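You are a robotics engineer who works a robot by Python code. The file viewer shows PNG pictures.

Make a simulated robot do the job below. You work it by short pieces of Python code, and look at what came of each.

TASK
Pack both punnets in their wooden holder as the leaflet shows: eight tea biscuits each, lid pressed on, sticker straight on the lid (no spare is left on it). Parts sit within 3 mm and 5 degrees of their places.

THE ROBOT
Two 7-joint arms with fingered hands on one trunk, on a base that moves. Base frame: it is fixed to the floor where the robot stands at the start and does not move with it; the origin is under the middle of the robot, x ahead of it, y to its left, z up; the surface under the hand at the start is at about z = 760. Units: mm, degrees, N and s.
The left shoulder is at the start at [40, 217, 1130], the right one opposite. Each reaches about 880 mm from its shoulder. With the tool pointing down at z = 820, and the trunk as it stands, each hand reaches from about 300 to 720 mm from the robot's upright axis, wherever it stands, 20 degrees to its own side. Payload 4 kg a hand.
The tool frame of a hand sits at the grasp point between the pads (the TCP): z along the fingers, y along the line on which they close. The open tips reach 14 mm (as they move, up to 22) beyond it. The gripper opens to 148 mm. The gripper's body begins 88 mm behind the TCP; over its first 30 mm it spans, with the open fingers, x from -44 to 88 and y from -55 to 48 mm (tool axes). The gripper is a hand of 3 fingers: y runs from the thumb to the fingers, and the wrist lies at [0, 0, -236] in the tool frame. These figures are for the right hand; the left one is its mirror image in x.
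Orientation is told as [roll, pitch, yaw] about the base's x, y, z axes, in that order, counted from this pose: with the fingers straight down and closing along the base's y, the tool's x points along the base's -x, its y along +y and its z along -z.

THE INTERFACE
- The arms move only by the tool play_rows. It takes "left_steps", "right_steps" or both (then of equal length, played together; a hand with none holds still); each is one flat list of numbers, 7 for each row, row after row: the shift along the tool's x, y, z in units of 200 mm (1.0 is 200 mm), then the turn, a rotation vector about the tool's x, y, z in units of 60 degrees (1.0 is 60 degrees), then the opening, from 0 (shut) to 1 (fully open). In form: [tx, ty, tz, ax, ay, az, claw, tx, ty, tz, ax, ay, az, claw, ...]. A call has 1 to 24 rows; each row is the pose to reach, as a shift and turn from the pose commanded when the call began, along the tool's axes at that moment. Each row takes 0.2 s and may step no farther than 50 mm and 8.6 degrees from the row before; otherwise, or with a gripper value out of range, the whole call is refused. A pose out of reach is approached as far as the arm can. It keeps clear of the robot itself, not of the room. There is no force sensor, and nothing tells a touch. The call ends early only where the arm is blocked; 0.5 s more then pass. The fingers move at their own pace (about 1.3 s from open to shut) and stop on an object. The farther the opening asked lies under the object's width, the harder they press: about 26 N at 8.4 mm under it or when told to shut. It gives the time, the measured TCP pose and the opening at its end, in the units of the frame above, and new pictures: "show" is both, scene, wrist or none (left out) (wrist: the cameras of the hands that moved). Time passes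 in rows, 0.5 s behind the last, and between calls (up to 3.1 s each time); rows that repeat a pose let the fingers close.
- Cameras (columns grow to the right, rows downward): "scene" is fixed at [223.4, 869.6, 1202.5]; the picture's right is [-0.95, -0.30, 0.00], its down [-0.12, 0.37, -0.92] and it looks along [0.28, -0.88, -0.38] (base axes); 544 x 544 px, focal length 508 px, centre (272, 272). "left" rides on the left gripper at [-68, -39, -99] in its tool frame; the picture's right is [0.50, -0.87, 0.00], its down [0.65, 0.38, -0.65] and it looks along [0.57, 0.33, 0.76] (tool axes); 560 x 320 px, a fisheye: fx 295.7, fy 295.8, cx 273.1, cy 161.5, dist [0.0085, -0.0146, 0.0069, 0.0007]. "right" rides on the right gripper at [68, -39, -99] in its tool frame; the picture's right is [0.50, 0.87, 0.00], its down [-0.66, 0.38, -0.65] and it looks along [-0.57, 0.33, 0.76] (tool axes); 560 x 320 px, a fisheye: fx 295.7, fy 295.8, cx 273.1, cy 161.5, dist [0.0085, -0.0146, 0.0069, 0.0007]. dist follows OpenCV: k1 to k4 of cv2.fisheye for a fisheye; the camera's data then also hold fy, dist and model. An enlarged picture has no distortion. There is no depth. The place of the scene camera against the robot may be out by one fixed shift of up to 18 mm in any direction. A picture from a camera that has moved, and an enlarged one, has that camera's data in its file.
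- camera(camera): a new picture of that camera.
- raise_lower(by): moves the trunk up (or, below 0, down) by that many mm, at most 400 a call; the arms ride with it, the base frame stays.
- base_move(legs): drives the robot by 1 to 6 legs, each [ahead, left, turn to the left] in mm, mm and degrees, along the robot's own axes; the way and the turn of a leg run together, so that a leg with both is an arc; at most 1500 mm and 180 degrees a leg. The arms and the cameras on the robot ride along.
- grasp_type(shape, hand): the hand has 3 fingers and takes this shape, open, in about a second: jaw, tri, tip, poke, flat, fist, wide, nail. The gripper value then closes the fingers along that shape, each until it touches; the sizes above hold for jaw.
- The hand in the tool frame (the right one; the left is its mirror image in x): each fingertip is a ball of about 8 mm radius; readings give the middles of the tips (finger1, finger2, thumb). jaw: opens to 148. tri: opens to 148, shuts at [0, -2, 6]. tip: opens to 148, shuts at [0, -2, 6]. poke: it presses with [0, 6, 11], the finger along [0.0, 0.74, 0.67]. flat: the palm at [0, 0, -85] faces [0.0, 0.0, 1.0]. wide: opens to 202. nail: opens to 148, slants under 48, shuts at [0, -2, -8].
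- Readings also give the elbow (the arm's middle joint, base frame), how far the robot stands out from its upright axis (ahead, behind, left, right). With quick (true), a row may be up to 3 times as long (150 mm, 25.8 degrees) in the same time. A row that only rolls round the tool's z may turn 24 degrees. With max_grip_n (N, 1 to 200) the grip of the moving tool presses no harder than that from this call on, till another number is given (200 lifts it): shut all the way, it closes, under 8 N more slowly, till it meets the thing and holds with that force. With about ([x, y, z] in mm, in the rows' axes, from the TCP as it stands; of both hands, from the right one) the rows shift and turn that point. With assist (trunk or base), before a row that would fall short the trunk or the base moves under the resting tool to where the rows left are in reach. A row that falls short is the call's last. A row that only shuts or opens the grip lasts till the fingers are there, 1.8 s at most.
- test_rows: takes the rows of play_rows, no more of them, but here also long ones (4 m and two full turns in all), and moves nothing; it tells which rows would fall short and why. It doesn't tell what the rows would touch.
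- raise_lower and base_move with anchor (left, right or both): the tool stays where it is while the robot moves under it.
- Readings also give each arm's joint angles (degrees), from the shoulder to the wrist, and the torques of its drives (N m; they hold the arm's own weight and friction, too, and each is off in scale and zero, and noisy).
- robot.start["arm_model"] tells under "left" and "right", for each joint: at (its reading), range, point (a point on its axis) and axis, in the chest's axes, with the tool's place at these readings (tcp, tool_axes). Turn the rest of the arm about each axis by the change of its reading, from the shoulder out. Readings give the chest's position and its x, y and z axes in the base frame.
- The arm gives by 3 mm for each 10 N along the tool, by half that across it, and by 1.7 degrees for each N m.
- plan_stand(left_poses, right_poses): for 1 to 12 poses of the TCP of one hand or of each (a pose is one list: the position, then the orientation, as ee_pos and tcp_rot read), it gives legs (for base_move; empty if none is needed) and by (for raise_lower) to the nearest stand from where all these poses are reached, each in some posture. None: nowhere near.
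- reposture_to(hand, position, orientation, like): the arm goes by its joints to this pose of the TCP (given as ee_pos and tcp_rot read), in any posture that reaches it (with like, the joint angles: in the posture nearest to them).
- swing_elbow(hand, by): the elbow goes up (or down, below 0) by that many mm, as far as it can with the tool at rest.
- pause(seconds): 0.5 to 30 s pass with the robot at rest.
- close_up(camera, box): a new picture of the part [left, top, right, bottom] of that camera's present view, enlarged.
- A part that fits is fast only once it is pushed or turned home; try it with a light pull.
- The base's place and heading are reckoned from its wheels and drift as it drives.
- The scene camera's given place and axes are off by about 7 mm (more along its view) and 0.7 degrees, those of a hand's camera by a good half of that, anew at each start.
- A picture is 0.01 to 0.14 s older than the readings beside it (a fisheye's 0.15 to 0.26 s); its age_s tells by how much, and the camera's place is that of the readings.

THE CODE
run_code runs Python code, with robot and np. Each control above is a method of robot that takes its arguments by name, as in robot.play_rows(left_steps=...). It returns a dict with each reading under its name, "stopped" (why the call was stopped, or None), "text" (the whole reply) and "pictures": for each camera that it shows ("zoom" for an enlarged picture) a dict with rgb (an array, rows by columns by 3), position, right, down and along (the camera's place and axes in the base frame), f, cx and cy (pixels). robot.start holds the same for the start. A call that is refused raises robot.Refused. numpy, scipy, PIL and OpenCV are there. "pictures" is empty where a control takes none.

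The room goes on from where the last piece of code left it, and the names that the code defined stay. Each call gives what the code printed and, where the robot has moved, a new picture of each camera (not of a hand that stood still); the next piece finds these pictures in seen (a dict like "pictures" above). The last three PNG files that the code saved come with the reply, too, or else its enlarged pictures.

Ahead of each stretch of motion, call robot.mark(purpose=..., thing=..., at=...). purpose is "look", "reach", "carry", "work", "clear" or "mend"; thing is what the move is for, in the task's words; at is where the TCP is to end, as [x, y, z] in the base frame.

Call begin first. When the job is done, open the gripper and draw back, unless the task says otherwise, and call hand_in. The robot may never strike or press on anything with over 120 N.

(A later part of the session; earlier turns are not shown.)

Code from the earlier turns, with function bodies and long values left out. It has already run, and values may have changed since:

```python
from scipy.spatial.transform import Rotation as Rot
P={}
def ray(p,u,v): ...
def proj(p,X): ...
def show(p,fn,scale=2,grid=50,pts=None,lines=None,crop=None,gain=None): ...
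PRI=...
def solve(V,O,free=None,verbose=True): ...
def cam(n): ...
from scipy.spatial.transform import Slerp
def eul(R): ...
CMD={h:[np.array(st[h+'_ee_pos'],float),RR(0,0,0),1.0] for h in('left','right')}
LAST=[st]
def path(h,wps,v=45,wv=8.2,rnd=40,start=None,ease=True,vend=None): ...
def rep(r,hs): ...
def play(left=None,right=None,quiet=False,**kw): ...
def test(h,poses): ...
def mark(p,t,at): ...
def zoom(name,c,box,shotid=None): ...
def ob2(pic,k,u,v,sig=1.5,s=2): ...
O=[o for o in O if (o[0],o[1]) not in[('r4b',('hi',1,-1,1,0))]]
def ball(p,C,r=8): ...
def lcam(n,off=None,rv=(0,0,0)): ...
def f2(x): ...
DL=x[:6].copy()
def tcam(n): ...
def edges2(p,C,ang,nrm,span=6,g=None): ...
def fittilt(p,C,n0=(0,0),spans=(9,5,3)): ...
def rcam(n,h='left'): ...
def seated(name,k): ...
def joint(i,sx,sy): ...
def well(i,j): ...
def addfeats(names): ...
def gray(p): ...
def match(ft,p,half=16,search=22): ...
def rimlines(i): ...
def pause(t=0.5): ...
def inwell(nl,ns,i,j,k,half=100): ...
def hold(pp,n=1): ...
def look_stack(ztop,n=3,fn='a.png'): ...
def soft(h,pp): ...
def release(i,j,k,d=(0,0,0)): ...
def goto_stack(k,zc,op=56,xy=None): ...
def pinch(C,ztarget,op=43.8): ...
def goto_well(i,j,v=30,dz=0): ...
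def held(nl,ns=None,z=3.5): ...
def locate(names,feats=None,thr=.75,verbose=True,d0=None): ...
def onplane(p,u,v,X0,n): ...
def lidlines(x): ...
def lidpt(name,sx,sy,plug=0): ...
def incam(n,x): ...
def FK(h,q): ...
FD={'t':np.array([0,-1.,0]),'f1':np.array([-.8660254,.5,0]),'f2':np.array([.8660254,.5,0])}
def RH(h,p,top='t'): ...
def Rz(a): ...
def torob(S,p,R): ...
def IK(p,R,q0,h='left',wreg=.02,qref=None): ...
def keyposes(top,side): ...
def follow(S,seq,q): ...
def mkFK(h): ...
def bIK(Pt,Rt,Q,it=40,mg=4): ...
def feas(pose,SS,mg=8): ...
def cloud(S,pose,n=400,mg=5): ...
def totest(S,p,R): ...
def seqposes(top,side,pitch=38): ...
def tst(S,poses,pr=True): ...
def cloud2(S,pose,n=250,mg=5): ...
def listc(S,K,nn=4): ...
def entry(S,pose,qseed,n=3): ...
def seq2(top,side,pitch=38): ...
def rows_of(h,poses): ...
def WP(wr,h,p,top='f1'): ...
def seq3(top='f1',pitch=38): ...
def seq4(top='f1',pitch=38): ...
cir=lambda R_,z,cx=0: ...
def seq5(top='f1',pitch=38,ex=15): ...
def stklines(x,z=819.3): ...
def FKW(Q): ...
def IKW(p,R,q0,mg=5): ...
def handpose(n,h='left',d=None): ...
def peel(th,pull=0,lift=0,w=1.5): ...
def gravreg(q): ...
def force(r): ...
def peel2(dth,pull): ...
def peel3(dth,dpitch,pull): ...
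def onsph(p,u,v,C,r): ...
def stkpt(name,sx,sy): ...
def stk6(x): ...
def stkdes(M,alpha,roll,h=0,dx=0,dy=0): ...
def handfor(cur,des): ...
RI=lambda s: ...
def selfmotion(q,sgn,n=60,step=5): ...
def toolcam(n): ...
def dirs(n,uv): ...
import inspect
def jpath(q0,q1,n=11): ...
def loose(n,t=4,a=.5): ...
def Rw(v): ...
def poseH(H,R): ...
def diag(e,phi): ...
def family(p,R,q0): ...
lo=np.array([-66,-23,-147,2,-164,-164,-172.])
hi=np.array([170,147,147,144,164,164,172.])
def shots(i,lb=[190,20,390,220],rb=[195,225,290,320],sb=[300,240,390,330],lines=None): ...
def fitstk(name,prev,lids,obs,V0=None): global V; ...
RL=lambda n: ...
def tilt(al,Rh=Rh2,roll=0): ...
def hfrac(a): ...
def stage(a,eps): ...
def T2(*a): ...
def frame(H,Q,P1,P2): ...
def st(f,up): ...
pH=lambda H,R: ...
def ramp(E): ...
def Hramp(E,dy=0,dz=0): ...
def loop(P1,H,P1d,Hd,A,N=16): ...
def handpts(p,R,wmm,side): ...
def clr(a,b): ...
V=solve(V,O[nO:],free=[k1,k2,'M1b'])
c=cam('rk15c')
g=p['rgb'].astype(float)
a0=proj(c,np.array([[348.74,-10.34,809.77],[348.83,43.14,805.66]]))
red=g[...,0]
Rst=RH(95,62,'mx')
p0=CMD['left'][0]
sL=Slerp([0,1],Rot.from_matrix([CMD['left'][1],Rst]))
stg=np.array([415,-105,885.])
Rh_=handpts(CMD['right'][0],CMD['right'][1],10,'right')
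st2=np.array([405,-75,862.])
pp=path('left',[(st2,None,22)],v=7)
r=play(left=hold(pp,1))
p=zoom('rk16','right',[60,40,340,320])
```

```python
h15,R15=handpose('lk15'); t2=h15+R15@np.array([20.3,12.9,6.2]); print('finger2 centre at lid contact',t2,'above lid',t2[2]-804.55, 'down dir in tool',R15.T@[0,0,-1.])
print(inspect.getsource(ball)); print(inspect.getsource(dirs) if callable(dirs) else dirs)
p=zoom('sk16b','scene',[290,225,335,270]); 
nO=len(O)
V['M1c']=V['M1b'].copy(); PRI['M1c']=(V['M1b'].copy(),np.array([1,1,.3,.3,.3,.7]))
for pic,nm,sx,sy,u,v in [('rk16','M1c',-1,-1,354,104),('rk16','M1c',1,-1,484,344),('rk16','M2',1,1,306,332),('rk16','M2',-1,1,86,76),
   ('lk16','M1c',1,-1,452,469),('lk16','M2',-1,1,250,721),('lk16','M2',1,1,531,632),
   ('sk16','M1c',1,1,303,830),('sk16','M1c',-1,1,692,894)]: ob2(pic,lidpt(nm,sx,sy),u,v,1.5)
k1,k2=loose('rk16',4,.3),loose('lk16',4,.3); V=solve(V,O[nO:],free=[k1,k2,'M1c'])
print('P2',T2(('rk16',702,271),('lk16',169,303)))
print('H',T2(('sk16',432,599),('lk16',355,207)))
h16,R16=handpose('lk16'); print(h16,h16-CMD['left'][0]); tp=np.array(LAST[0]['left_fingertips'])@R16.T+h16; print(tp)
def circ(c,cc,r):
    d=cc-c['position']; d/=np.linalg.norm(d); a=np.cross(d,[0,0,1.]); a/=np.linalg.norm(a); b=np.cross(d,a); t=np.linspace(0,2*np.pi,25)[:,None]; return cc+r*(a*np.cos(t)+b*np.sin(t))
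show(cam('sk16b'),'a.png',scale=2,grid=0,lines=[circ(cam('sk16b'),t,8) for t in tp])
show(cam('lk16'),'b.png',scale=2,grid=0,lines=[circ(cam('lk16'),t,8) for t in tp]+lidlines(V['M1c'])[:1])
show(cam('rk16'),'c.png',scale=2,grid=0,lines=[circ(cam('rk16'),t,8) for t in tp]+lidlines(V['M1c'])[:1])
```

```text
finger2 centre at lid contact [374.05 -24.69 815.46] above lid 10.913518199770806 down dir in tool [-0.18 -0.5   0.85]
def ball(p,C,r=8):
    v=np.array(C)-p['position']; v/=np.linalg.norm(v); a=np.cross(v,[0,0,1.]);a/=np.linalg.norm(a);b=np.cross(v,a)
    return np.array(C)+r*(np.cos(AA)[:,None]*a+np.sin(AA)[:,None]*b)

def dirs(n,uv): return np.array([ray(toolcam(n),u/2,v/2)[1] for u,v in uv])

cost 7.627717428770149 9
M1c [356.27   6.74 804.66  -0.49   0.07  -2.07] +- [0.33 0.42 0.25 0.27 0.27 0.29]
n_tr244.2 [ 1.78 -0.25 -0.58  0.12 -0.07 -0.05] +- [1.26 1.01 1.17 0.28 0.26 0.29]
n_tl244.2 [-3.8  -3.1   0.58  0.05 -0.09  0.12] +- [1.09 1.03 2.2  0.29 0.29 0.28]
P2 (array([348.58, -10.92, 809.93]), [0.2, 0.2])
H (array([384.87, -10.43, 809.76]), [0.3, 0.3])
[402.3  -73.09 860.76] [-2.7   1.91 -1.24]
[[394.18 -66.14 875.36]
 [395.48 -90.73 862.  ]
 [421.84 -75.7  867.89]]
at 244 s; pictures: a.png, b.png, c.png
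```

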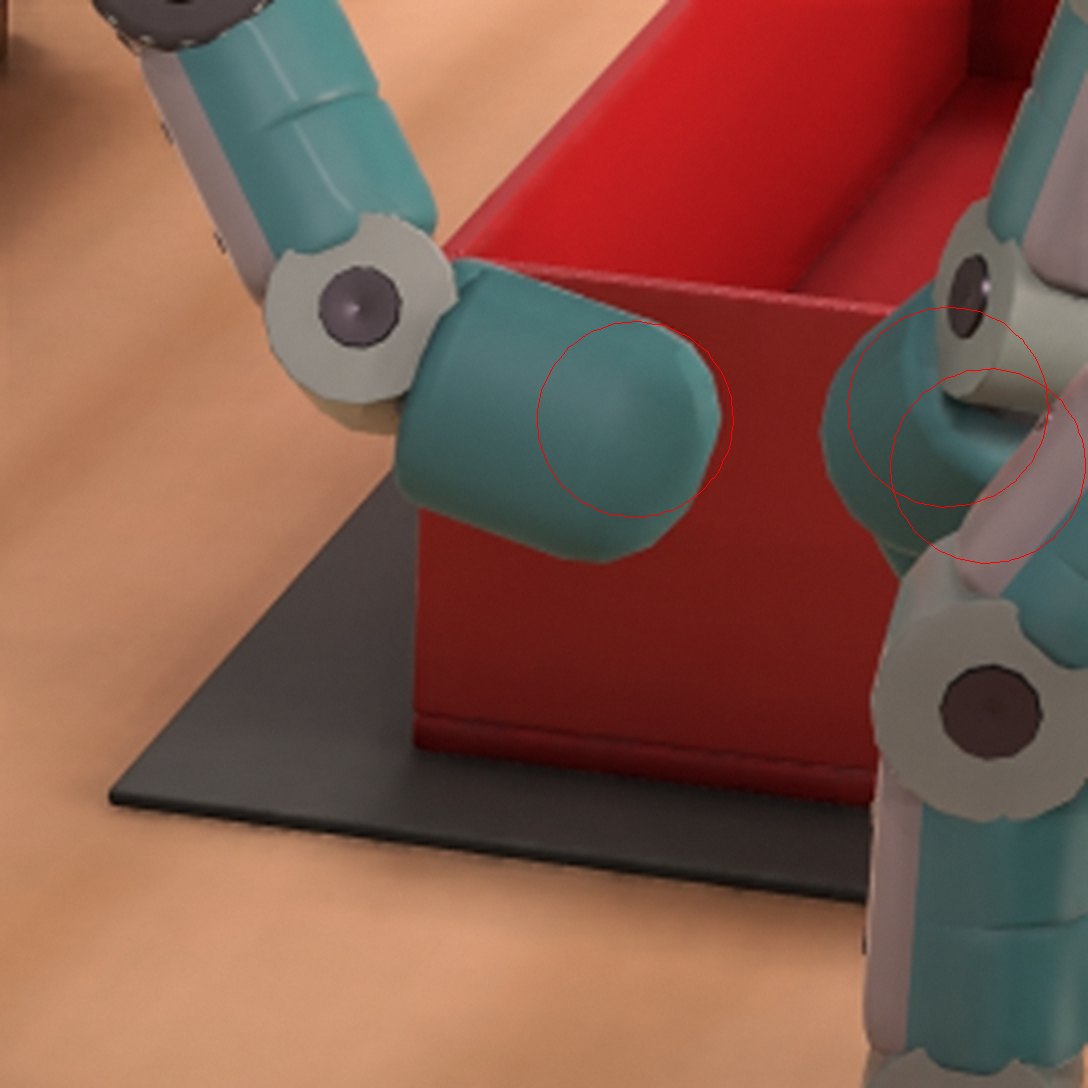

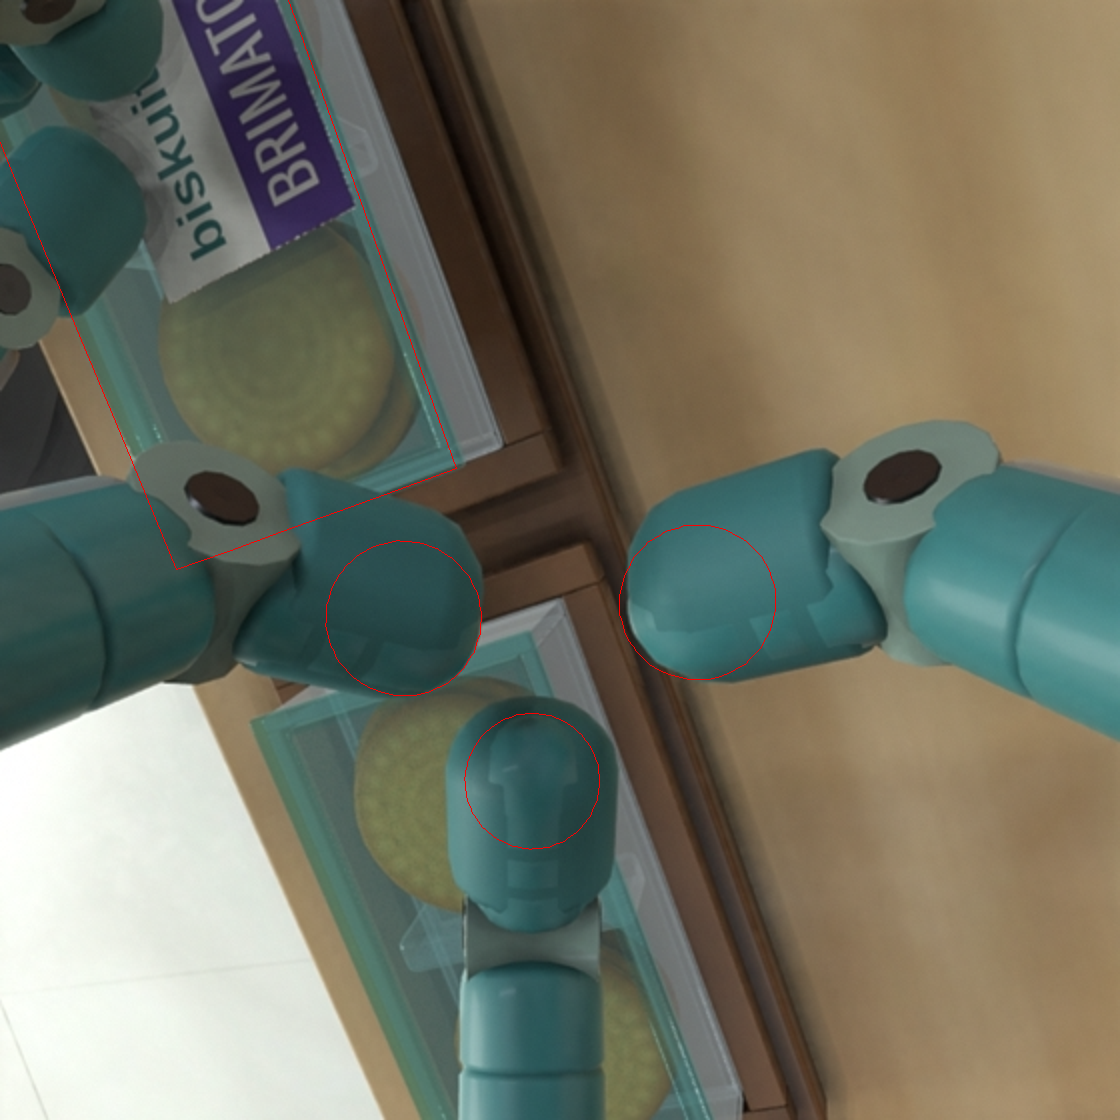

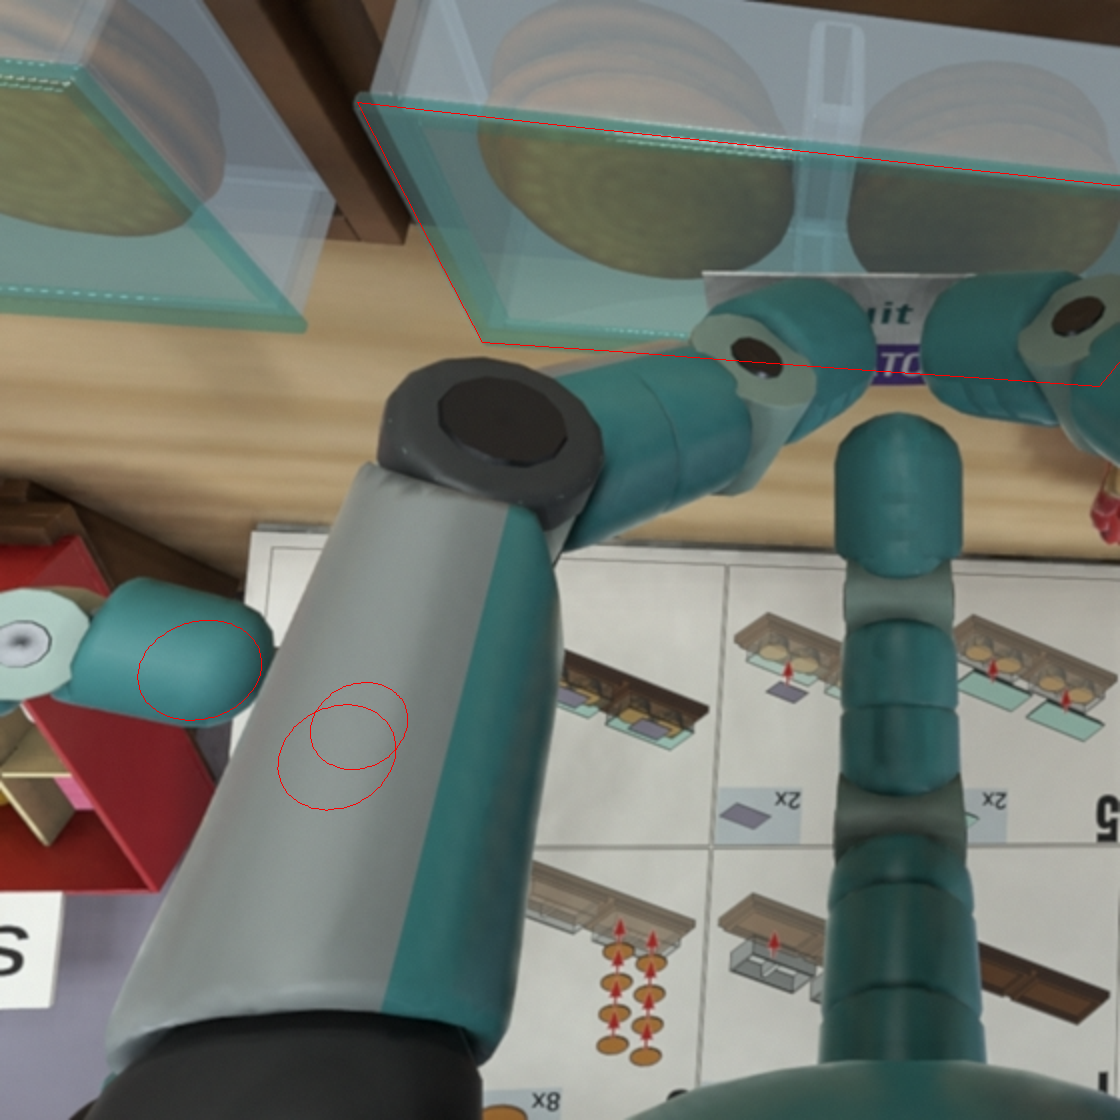

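```python
def handpts(p,R,wmm,side):
    r=8+wmm*0.5; out=[]; sg=-1 if side=='left' else 1
    for d in([0,-1,0],[.866,.5,0],[-.866,.5,0]):
        d=np.array(d); k=[(r+2,6,10),(r+21,-10,10),(r*.7+42,-48,12),(38,-92,13)]
        for a,b in zip(k[:-1],k[1:]):
            for s in np.linspace(0,1,4):
                x=np.array(a)*(1-s)+np.array(b)*s; out.append(np.r_[d*x[0]+[0,0,x[1]],x[2]])
    for z,rr in((-115,50),(-150,45),(-190,40),(-236,50)): out.append([0,0,z,rr])
    out.append([68*sg,-39,-105,22]); out.append([50*sg,-29,-125,22])
    o=np.array(out,float); o[:,:3]=o[:,:3]@R.T+p; return o
FD['B']=np.array([-.5,-.866,0]); FD['C']=np.array([-.5,.866,0])
TD={'t':np.array([0,-1,0.]),'f1':np.array([-.866,.5,0]),'f2':np.array([.866,.5,0])}
tipc=lambda f,wmm:TD[f]*(8+wmm*.5)+[0,0,6]
SC=cam('sk16')['position']
def vis(o,X):
    d=SC-X; d/=np.linalg.norm(d); v=o[:,:3]-X; t=v@d; m=t>12; return (np.linalg.norm(v[m]-t[m,None]*d,axis=1)-o[m,3]).min()
belc=lambda o:(np.linalg.norm(o[:,:2]-[32.7,231.3],axis=1)-o[:,3]-235)[o[:,2]-o[:,3]<1010].min()
for top,lowf in(('B','f2'),('C','t')):
    R_=RH(180,26,top); pa=np.array([395,-5,807.5])-R_@tipc(lowf,24); pb=np.array([381,-5,816])-R_@tipc(lowf,24); pc=np.array([372,-14,815])-R_@tipc(lowf,0)
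    print(top,pa.round(0),[(f,(pa+R_@tipc(f,24)).round(0).tolist()) for f in TD],'lowest',(handpts(pa,R_,24,'left')[:,2]-handpts(pa,R_,24,'left')[:,3]).min().round(0),'vis',vis(handpts(pa,R_,24,'left'),np.array([385,-5,809.])))
    sL=Slerp([0,1],Rot.from_matrix([CMD['left'][1],R_]))
    r=robot.test_rows(left_steps=rows_of('left',[(np.array([450,-60,880.]),sL(.5).as_matrix(),.16),(pa+[15,0,5],R_,.16),(pa,R_,.16),(pb,R_,.16),(pc,R_,0)])); print(r['text'][:260])
    out,e=family(pa,R_,np.array(LAST[0]['left_joint angles'])); ok=[(a,b) for a,b in out if np.all(a>lo+4) and np.all(a<hi-4)]; print(len(ok),[(x[0].round(0),x[1].round(0)) for x in (ok[0],ok[-1])] if ok else '')
    La=handpts(pa,R_,24,'left'); Lb=handpts(pb,R_,24,'left'); res=[]
    for y in(20,30,40,44):
      for h in(-10,0,10,20):
        for pt_ in(50,58,66,74):
            Rr=RH(h,pt_,'f1'); low=(Rr@(tipc('f2',10)+tipc('t',10)))/2; o=handpts(np.array([339,y,814.5])-low,Rr,10,'right')
            res.append((round(min(clr(La,o),clr(Lb,o),belc(o))),round(clr(Lb,o)),round(belc(o)),round(vis(o,np.array([385,-5,809.]))),y,h,pt_))
    print(sorted(res,reverse=True)[:8])
```

```text
B [393. -15. 826.] [('t', [380.0, -5.0, 839.0]), ('f1', [387.0, -35.0, 823.0]), ('f2', [395.0, -5.0, 808.0])] lowest 788.0 vis 18.1843548715248
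left hand would fall short: row 1, 2 (row 1: joint 3, 6 at its end (1 is at the shoulder); short by 25.0 mm and 35.0 degrees; another posture of the arm reaches the last pose; with assist the robot looks for a place from which the rows are in reach)
left finge
0 
[(20, 20, 31, -5, 44, 10, 74), (19, 19, 28, 0, 40, 20, 66), (19, 19, 25, -1, 44, 20, 66), (16, 22, 16, 5, 40, 20, 58), (16, 16, 40, -6, 44, 20, 74), (16, 16, 34, -4, 40, 10, 74), (15, 15, 42, -4, 40, 20, 74), (14, 17, 14, 1, 40, 10, 66)]
C [393. -15. 826.] [('t', [395.0, -5.0, 808.0]), ('f1', [380.0, -5.0, 839.0]), ('f2', [387.0, -35.0, 823.0])] lowest 788.0 vis 18.185149810660448
every row is in reach
left fingertips at the last pose, as now bent (base frame): [[376.0, -10.0, 840.0], [382.0, -34.0, 828.0], [389.0, -8.0, 813.0]]
32 [(array([  47.,   14.,  -32.,   63., -152.,  160.,   48.]), array([473., 230., 903.])), (array([  88.,   19., -135.,   63.,  -33.,   96.,   52.]), array([ 543.,  199., 1098.]))]
[(20, 20, 31, -5, 44, 10, 74), (19, 19, 28, 0, 40, 20, 66), (19, 19, 25, -1, 44, 20, 66), (16, 22, 16, 5, 40, 20, 58), (16, 16, 40, -6, 44, 20, 74), (16, 16, 34, -4, 40, 10, 74), (15, 15, 42, -4, 40, 20, 74), (14, 17, 14, 1, 40, 10, 66)]
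at 244 s; pictures: scene
```

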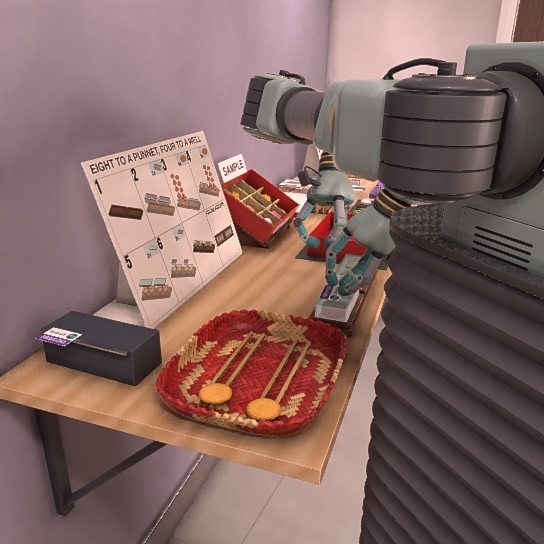

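```python
print('DR' in globals(), DL, globals().get('DR'))
hr,Rr16=handpose('rk16','right',globals().get('DR',np.zeros(6))); biasR=hr-CMD['right'][0]; print(hr,biasR,eul(Rr16),eul(CMD['right'][1]))
RC=RH(180,26,'C'); mid=np.array([468,-25,878.])
ppl=path('left',[(mid,RC,None)],v=30); print(len(ppl))
Rr2=RH(16,60,'f1'); low=(Rr2@(tipc('f2',10)+tipc('t',10)))/2
hd=np.array([338,41,804.7+10.3])-low-biasR; print(hd,[(hd+biasR+Rr2@tipc(f,10)).round(1) for f in TD])
ppr=path('right',[(hd+[2,-3,8],Rr2,None),(hd+[0,0,2.5],Rr2,None)],v=6,rnd=4); print(len(ppr))
N=max(len(ppl),len(ppr)); a=hold(ppl,N-len(ppl)); b=hold(ppr,N-len(ppr))
print([round(clr(handpts(l[0]+[-3,2,-1],l[1],22,'left'),handpts(r_[0],r_[1],10,'right'))) for l,r_ in zip(a,b)])
print([round((handpts(l[0],l[1],22,'left')[:,2]-handpts(l[0],l[1],22,'left')[:,3]).min()) for l in a], (handpts(mid,RC,148,'left')[:,2]-12).min(),clr(handpts(mid,RC,148,'left'),handpts(hd,Rr2,10,'right')))
r=robot.test_rows(left_steps=rows_of('left',a),right_steps=rows_of('right',b)); print(r['text'])
show(cam('sk16'),'a.png',scale=2,grid=0,lines=[circ(cam('sk16'),t,8) for t in np.array(LAST[0]['right_fingertips'])@Rr16.T+hr])
```

```text
False [-1.85 -0.86  3.02 -0.15  0.45  0.16] None
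[352.16  16.71 832.84] [-1.88 -1.72 -0.75] [ 14.17 -23.03 -25.69] [ 14.29 -23.15 -24.94]
10
[342.41  43.44 824.2 ] [array([341.1,  30.2, 815. ]), array([354.2,  45.7, 824.7]), array([334.9,  51.8, 815. ])]
7
[41, 51, 57, 63, 70, 74, 79, 83, 86, 87]
[840, 843, 846, 846, 846, 846, 845, 843, 842, 841] 790.2130801260977 68.60113317889399
every row is in reach
left fingertips at the last pose, as now bent (base frame): [[470.0, -17.0, 895.0], [476.0, -41.0, 882.0], [482.0, -15.0, 867.0]]
right fingertips at the last pose, as now bent (base frame): [[336.0, 51.0, 817.0], [355.0, 45.0, 827.0], [342.0, 30.0, 817.0]]
at 244 s; pictures: scene, a.png
```

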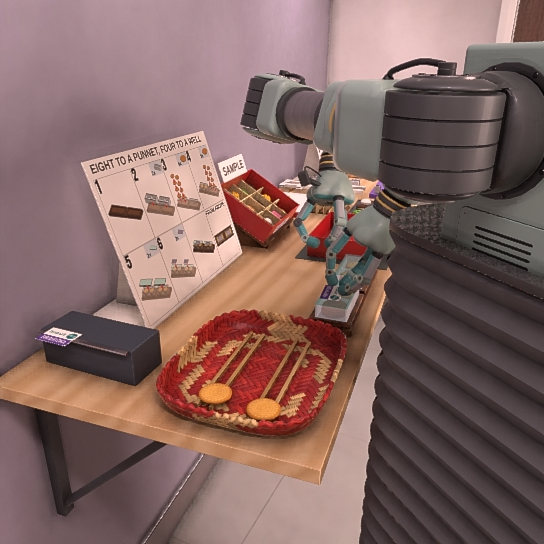

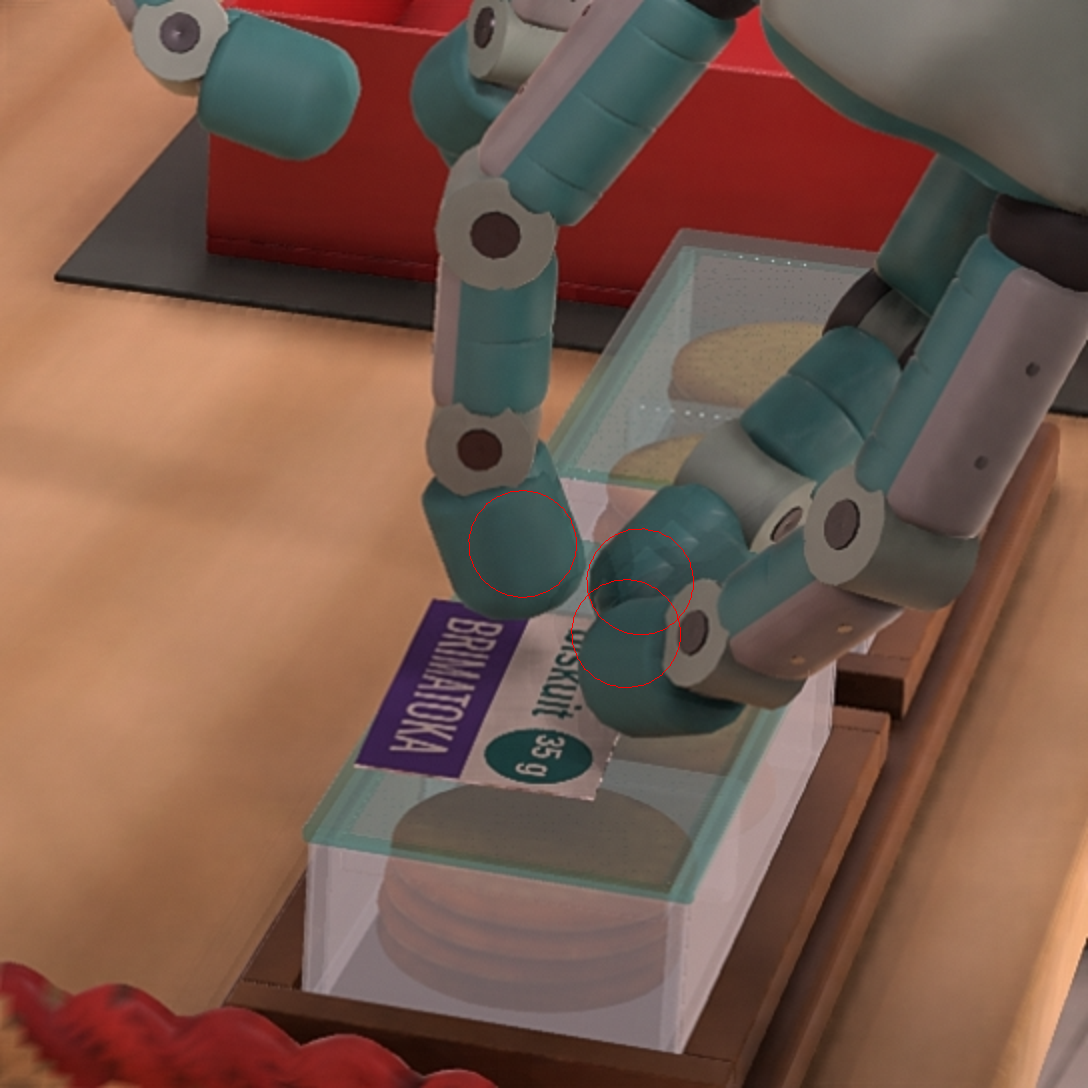

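```python
hd=np.array([340,41,804.7+13])-low-biasR; print(hd,CMD['right'][0])
ppr=path('right',[(hd+[1,-3,8.5],Rr2,None),(hd+[0,0,3],Rr2,None)],v=6,rnd=3)
N=max(len(ppl),len(ppr)); a=hold(ppl,N-len(ppl)); b=hold(ppr,N-len(ppr))
biasL=np.array([-3,2,-1.])
pre=np.array([402,-3.5,810])-RC@tipc('t',24)-biasL
mark('mend','sticker 1, stuck off centre: reaching for its raised corner',pre)
r=play(left=a,right=b)
r=robot.grasp_type(shape='jaw',hand='left'); LAST[0]=r; CMD['left'][2]=1.0
pp=path('left',[(np.array([440,-19,853.]),None,50),(pre+[10,0,2],None,24),(pre,None,24)],v=11,rnd=10)
print([round(clr(handpts(l[0],l[1],l[2]*148+15,'left'),handpts(hd,Rr2,10,'right'))) for l in pp],[round((handpts(l[0],l[1],l[2]*148+15,'left')[:,2]-12).min()) for l in pp])
r=play(left=hold(pp,2))
shots(17,lb=[170,30,390,250],rb=[100,10,400,310],sb=[285,250,375,340])
```

```text
[344.41  43.44 826.9 ] [354.04  18.43 833.6 ]
left t 246.7 pos [469.0, -24.0, 878.1] err [1.  1.  0.1] rot [60.5, -26.7, 104.2] w 22.1 tips [[-16.2, 10.7, -8.1], [15.9, 9.0, -8.4], [0.3, -19.2, -8.4]] q [74.8, 22.7, -87.2, 42.1, -90.6, 135.8, 45.5] elb [533.2, 210.6, 1044.4]
right t 246.7 pos [344.4, 40.8, 828.5] err [-0.01 -2.64 -1.4 ] rot [16.2, -25.5, -17.9] w 8.3 tips [[10.2, 6.3, 5.7], [-11.4, 5.9, 5.9], [0.5, -12.5, 6.0]] q [73.8, 16.2, -95.8, 129.9, -159.5, 89.2, 150.6] elb [106.1, -239.0, 1032.4]
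[61, 54, 50, 49, 47, 43, 38, 34, 31, 29] [786, 789, 792, 796, 796, 793, 789, 786, 785, 784]
left t 251.4 pos [404.3, -14.3, 828.8] err [ 1.5  1.2 -0.4] rot [60.5, -26.7, 104.2] w 24.9 tips [[-17.3, 10.5, 5.2], [17.7, 9.9, 5.9], [-0.2, -19.8, 4.9]] q [64.7, 27.1, -78.4, 61.9, -86.9, 117.0, 66.0] elb [532.0, 249.8, 995.1]
at 251 s; pictures: scene, right, left, a.png, b.png, c.png
```

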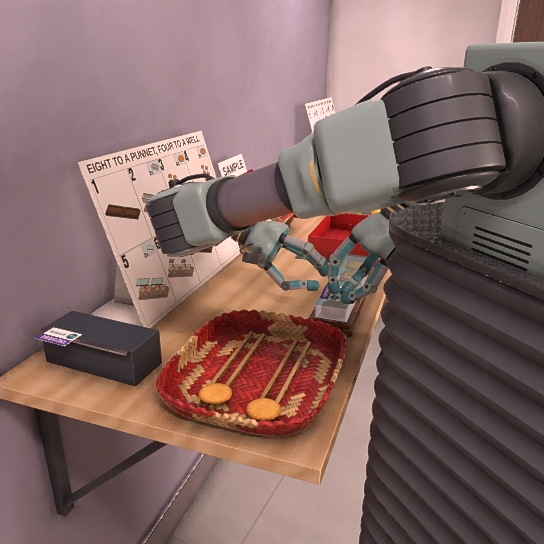

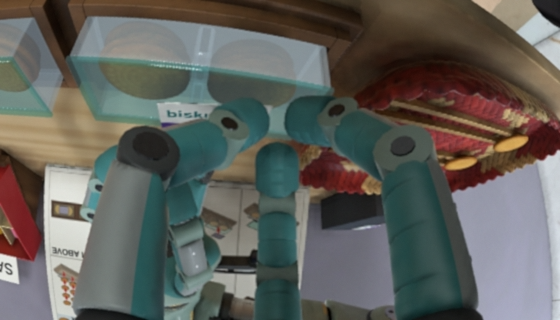

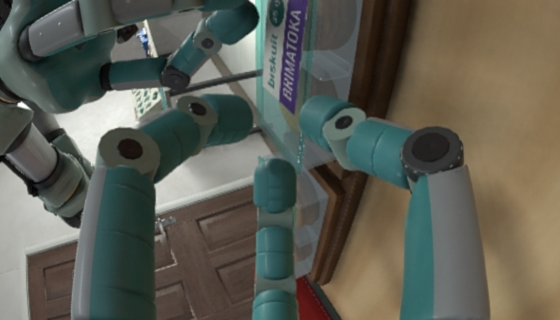

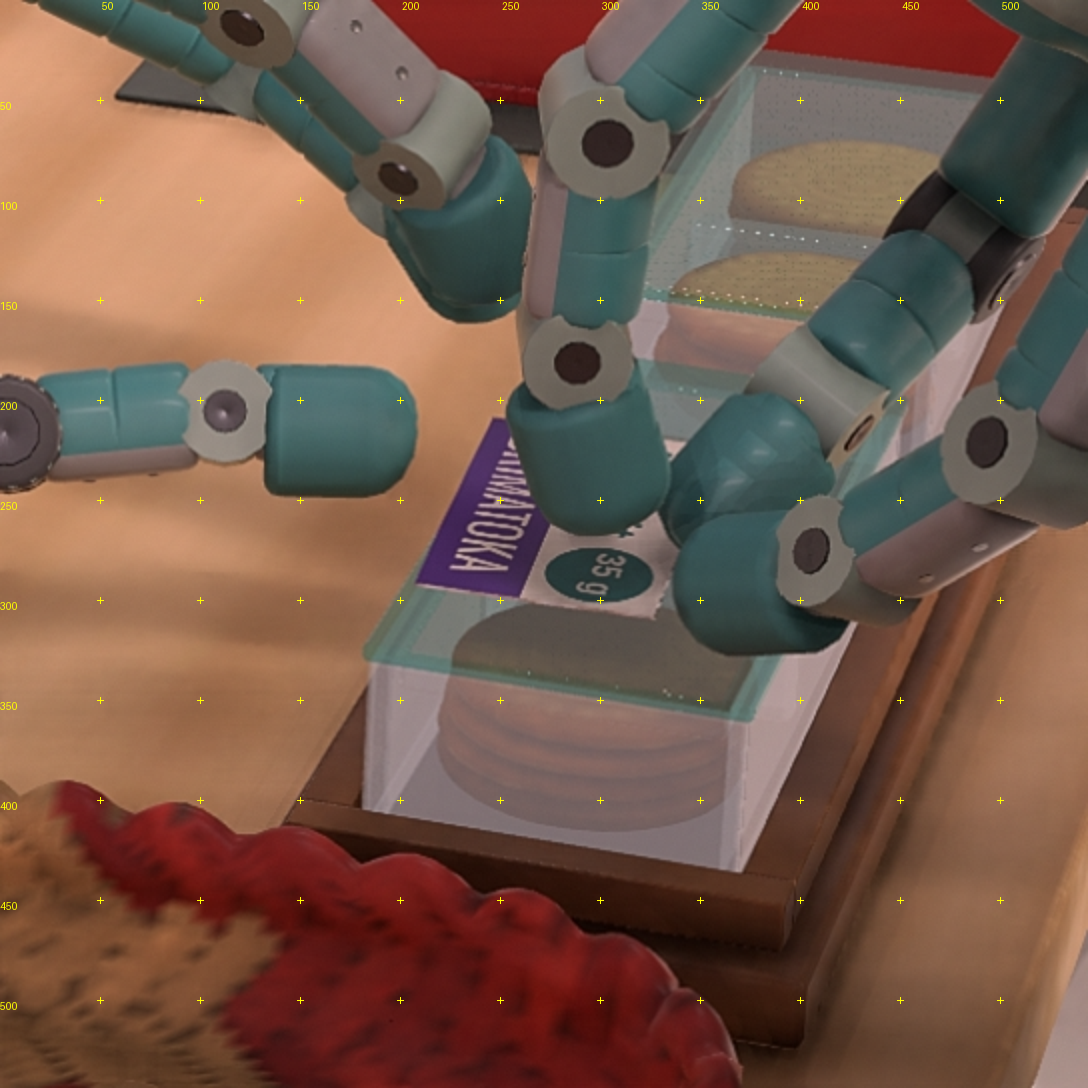

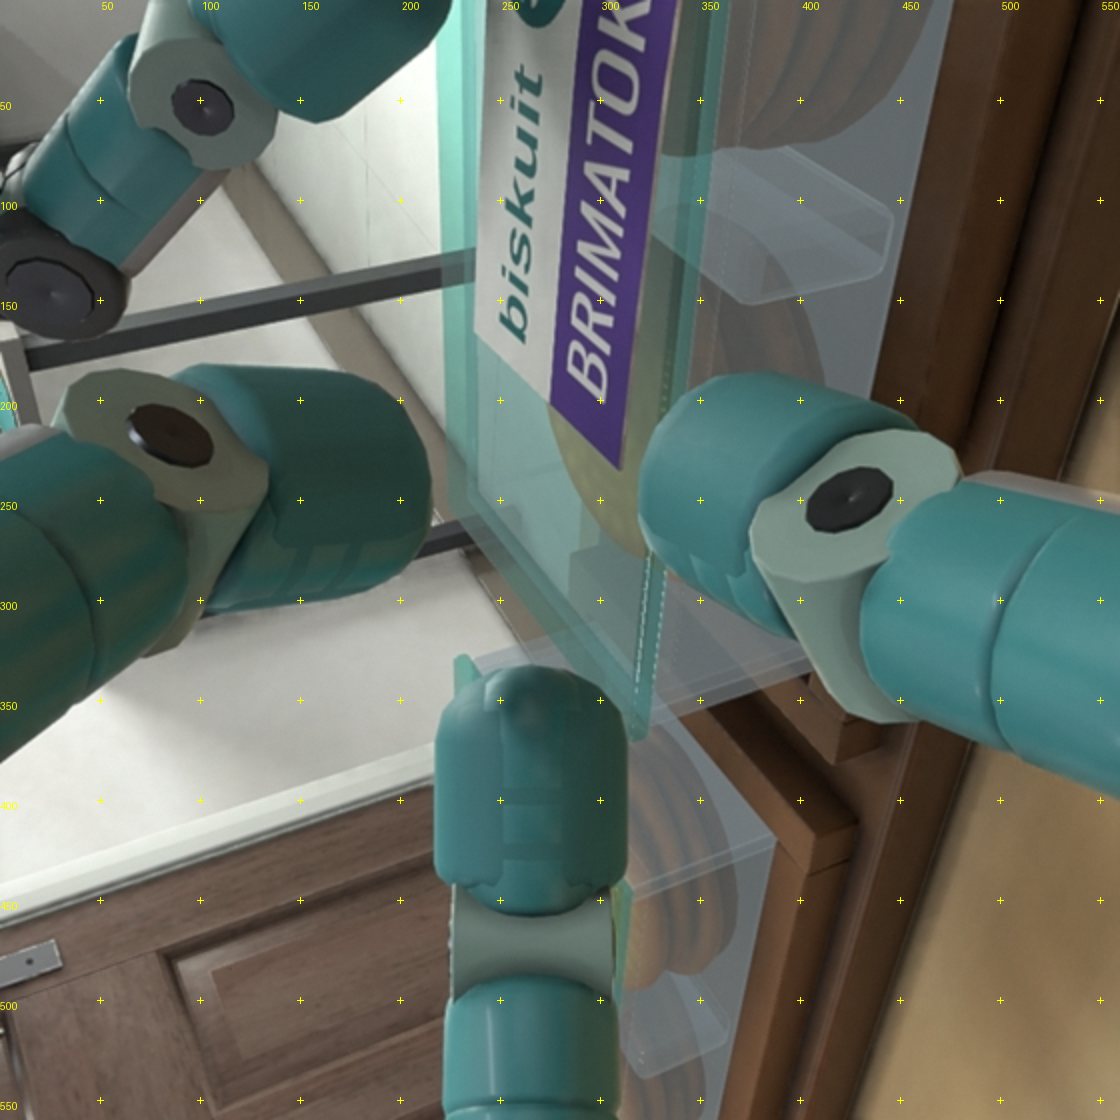

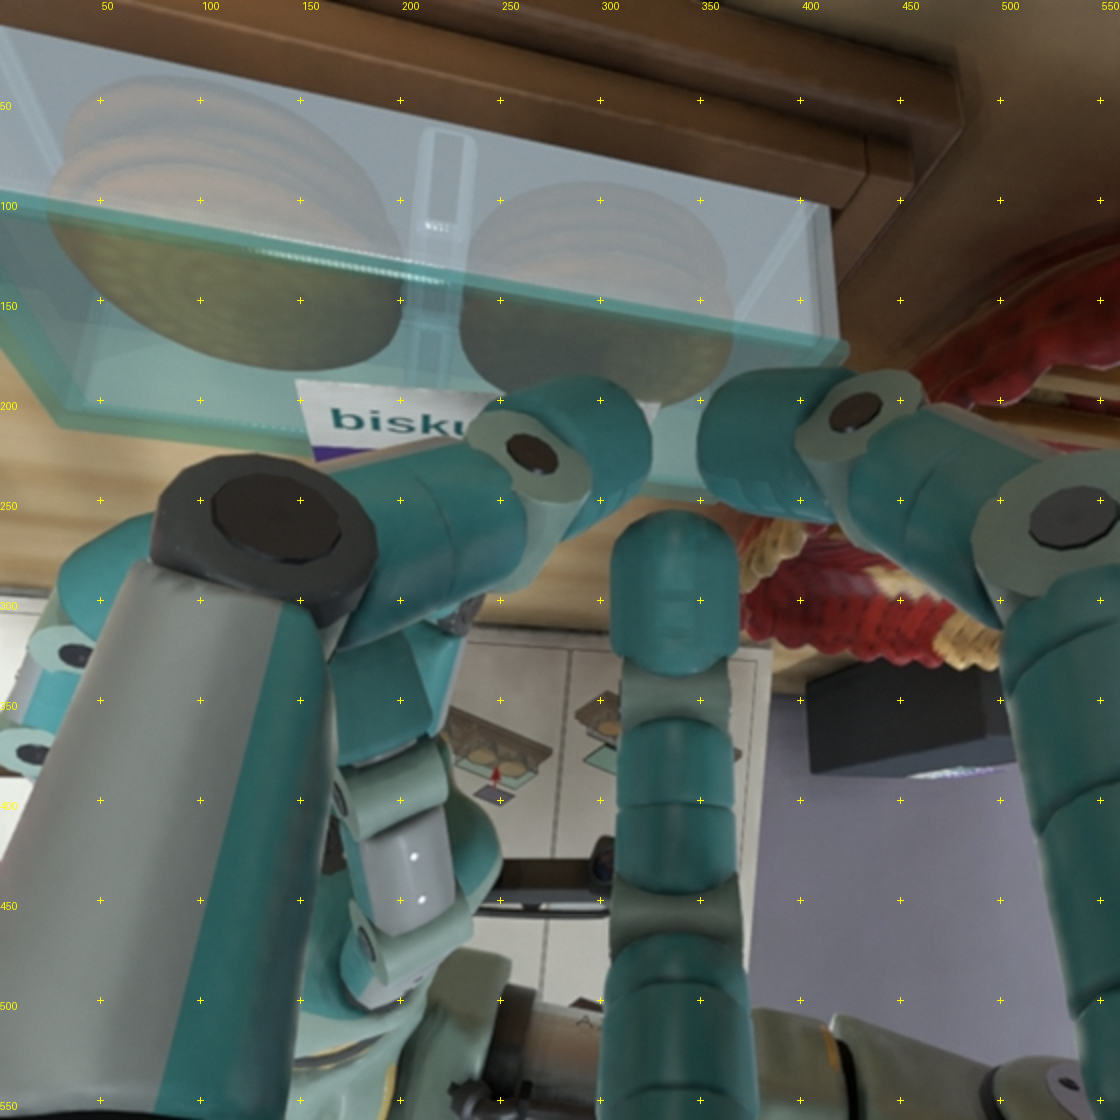

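```python
r=robot.camera(camera='scene'); now=r['pictures']['scene']['rgb']; old=P['k2']['rgb']
import cv2
def shift(a,b,box):
    x0,y0,x1,y1=box; t=cv2.cvtColor(a[y0:y1,x0:x1],cv2.COLOR_RGB2GRAY); s=cv2.cvtColor(b[y0-12:y1+12,x0-12:x1+12],cv2.COLOR_RGB2GRAY)
    m=cv2.matchTemplate(s,t,cv2.TM_CCOEFF_NORMED); _,v,_,l=cv2.minMaxLoc(m); return l[0]-12,l[1]-12,round(v,2)
print([n for n in P if P[n]['rgb'].shape[:2]==(544,544) and abs(P[n]['f']-508)<5])
print('foot',shift(old,now,(135,300,165,330)),'pic6',shift(old,now,(165,255,200,280)),'disp',shift(old,now,(40,325,90,350)))
nO=len(O)
V['M1d']=V['M1c'].copy(); PRI['M1d']=(V['M1c'].copy(),np.array([.3,.3,.2,.2,.2,.2]))
for nm,X in(('cH',[384.87,-10.43,809.76]),('cP2',[348.58,-10.92,809.93])): V[nm]=np.array(X); PRI[nm]=(np.array(X),np.ones(3)*.3)
p=zoom('lk17b','left',[200,-60+60,400,200]); show(p,'b.png',scale=2,grid=50)
p=zoom('sk17b','scene',[295,270,340,315]); show(p,'a.png',scale=2,grid=50)
for pic,k,u,v in [('lk17',('pt','cH'),619,470),('lk17',('pt','cP2'),475,331),('lk17',lidpt('M1d',1,-1),633,740),('lk17',lidpt('M2',-1,1),455,654),('sk17',('pt','cH'),493,418),('sk17',lidpt('M1d',1,1),364,650),('sk17',lidpt('M1d',-1,1),753,712),
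   ('rk17',('pt','cP2'),294,380),('rk17',lidpt('M1d',-1,1),850,352),('rk17',lidpt('M1d',1,-1),60,426)]: ob2(pic,k,u,v,1.5)
k1,k2=loose('rk17',4,.3),loose('lk17',4,.3); V=solve(V,O[nO:],free=[k1,k2,'M1d','cH','cP2'])
h17,R17=handpose('lk17'); print(h17,h17-CMD['left'][0]); tp=np.array(LAST[0]['left_fingertips'])@R17.T+h17; print(tp)
hr,Rr17=handpose('rk17','right',np.zeros(6)); tpr=np.array(LAST[0]['right_fingertips'])@Rr17.T+hr; print(hr-CMD['right'][0],tpr)
show(cam('sk17b'),'a.png',scale=2,grid=50,lines=[circ(cam('sk17b'),t,8) for t in tp])
show(cam('lk17'),'b.png',scale=2,grid=0,lines=[circ(cam('lk17'),t,8) for t in tp]+lidlines(V['M1d'])[:1])
```

```text
['s0', 'k2']
foot (-4, 0, 0.72) pic6 (-3, 0, 0.85) disp (0, 0, 0.99)
cost 3.7918716762421427 10
M1d [356.46   6.85 804.54  -0.44   0.12  -1.95] +- [0.23 0.25 0.17 0.16 0.19 0.18]
cH [384.9  -10.44 809.85] +- [0.24 0.26 0.24]
cP2 [348.58 -11.04 809.91] +- [0.28 0.26 0.25]
n_tl251.4 [-0.94 -4.84  0.11 -0.06 -0.02  0.03] +- [0.79 0.85 1.67 0.25 0.25 0.27]
n_tr251.4 [ 1.34  1.02 -0.88 -0.01 -0.08  0.05] +- [0.8  0.76 0.84 0.29 0.28 0.23]
[400.84 -13.49 828.21] [-1.96  2.01 -0.99]
[[388.52  -3.72 841.98]
 [395.57 -33.75 825.4 ]
 [403.81  -3.41 810.72]]
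[-0.8  -2.06 -0.57] [[338.83  51.06 821.6 ]
 [357.33  44.48 830.61]
 [343.66  30.48 820.76]]
at 251 s; pictures: a.png, b.png
```

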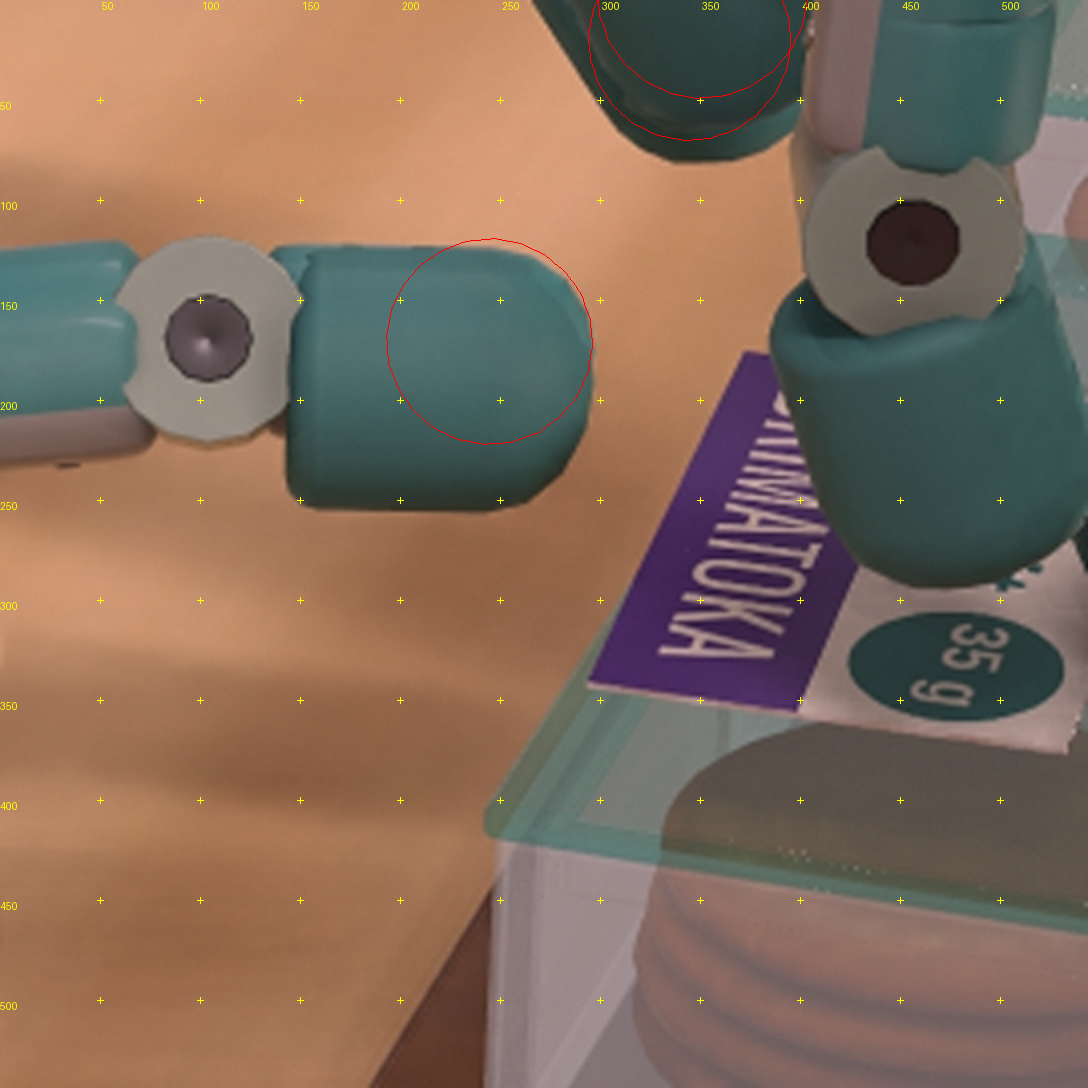

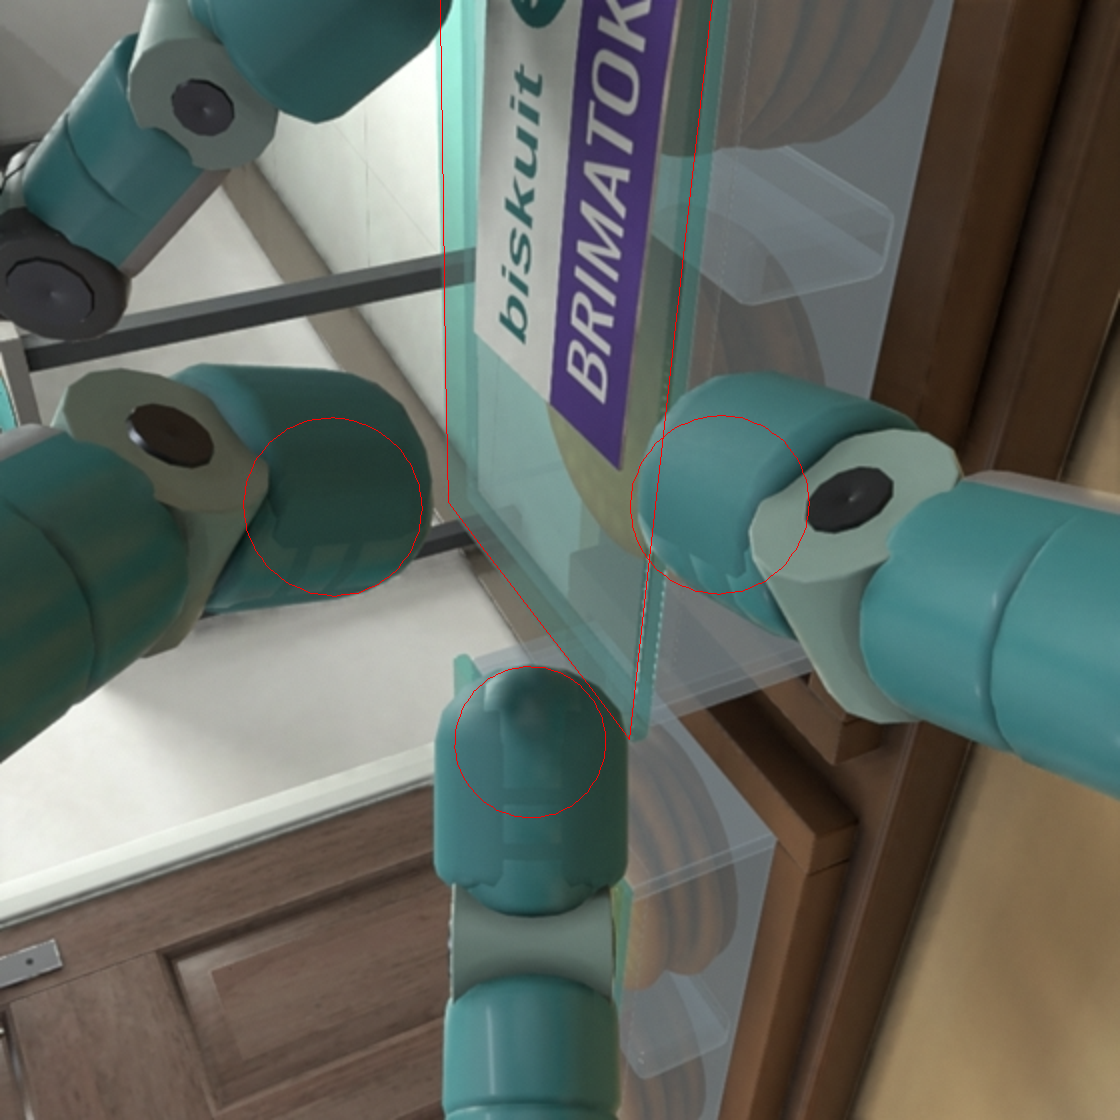

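```python
F0=tp[2]+[-9.7,2.3,-3.8]; print(F0)
L0=CMD['left'][0].copy(); wl=CMD['left'][2]
def Fp(x,z,y=-1.5): return (L0+np.array([x,y,z])-F0,RC,wl)
R0p=CMD['right'][0].copy(); wr=CMD['right'][2]
a=[Fp(391,806.3),Fp(388,805.7),Fp(386.7,805.5),Fp(386.5,805.5),Fp(386.5,805.5),Fp(386.5,805.5)]
b=[(R0p+[0,0,-d],Rr2,wr) for d in(2,3.5,4.6,5.2,5.2,5.2)]
mark('mend','sticker 1: holding the lid down and bringing the thumb to its edge',a[-1][0])
r=play(left=a,right=b)
zoom('lk18','left',[170,30,390,250]); p=zoom('sk18b','scene',[295,270,340,315]); show(p,'a.png',scale=2,grid=50); show(P['lk18'],'b.png',scale=2,grid=50)
```

```text
[394.11  -1.11 806.92]
left t 253.1 pos [394.9, -16.0, 828.9] err [-0.29 -0.11  1.13] rot [60.5, -26.7, 104.2] w 24.9 tips [[-17.3, 10.5, 5.2], [17.7, 9.9, 5.9], [-0.2, -19.8, 4.9]] q [63.9, 27.2, -77.7, 63.9, -86.7, 115.4, 68.2] elb [529.4, 249.6, 993.2]
right t 253.1 pos [343.0, 40.6, 825.2] err [-1.41 -2.84  0.5 ] rot [16.3, -25.4, -17.9] w 9.7 tips [[10.2, 6.3, 5.7], [-11.4, 5.9, 5.9], [-0.5, -11.8, 6.1]] q [73.2, 16.3, -96.1, 129.6, -160.1, 88.9, 150.5] elb [103.7, -241.1, 1024.5]
at 253 s; pictures: scene, right, left, a.png, b.png
```

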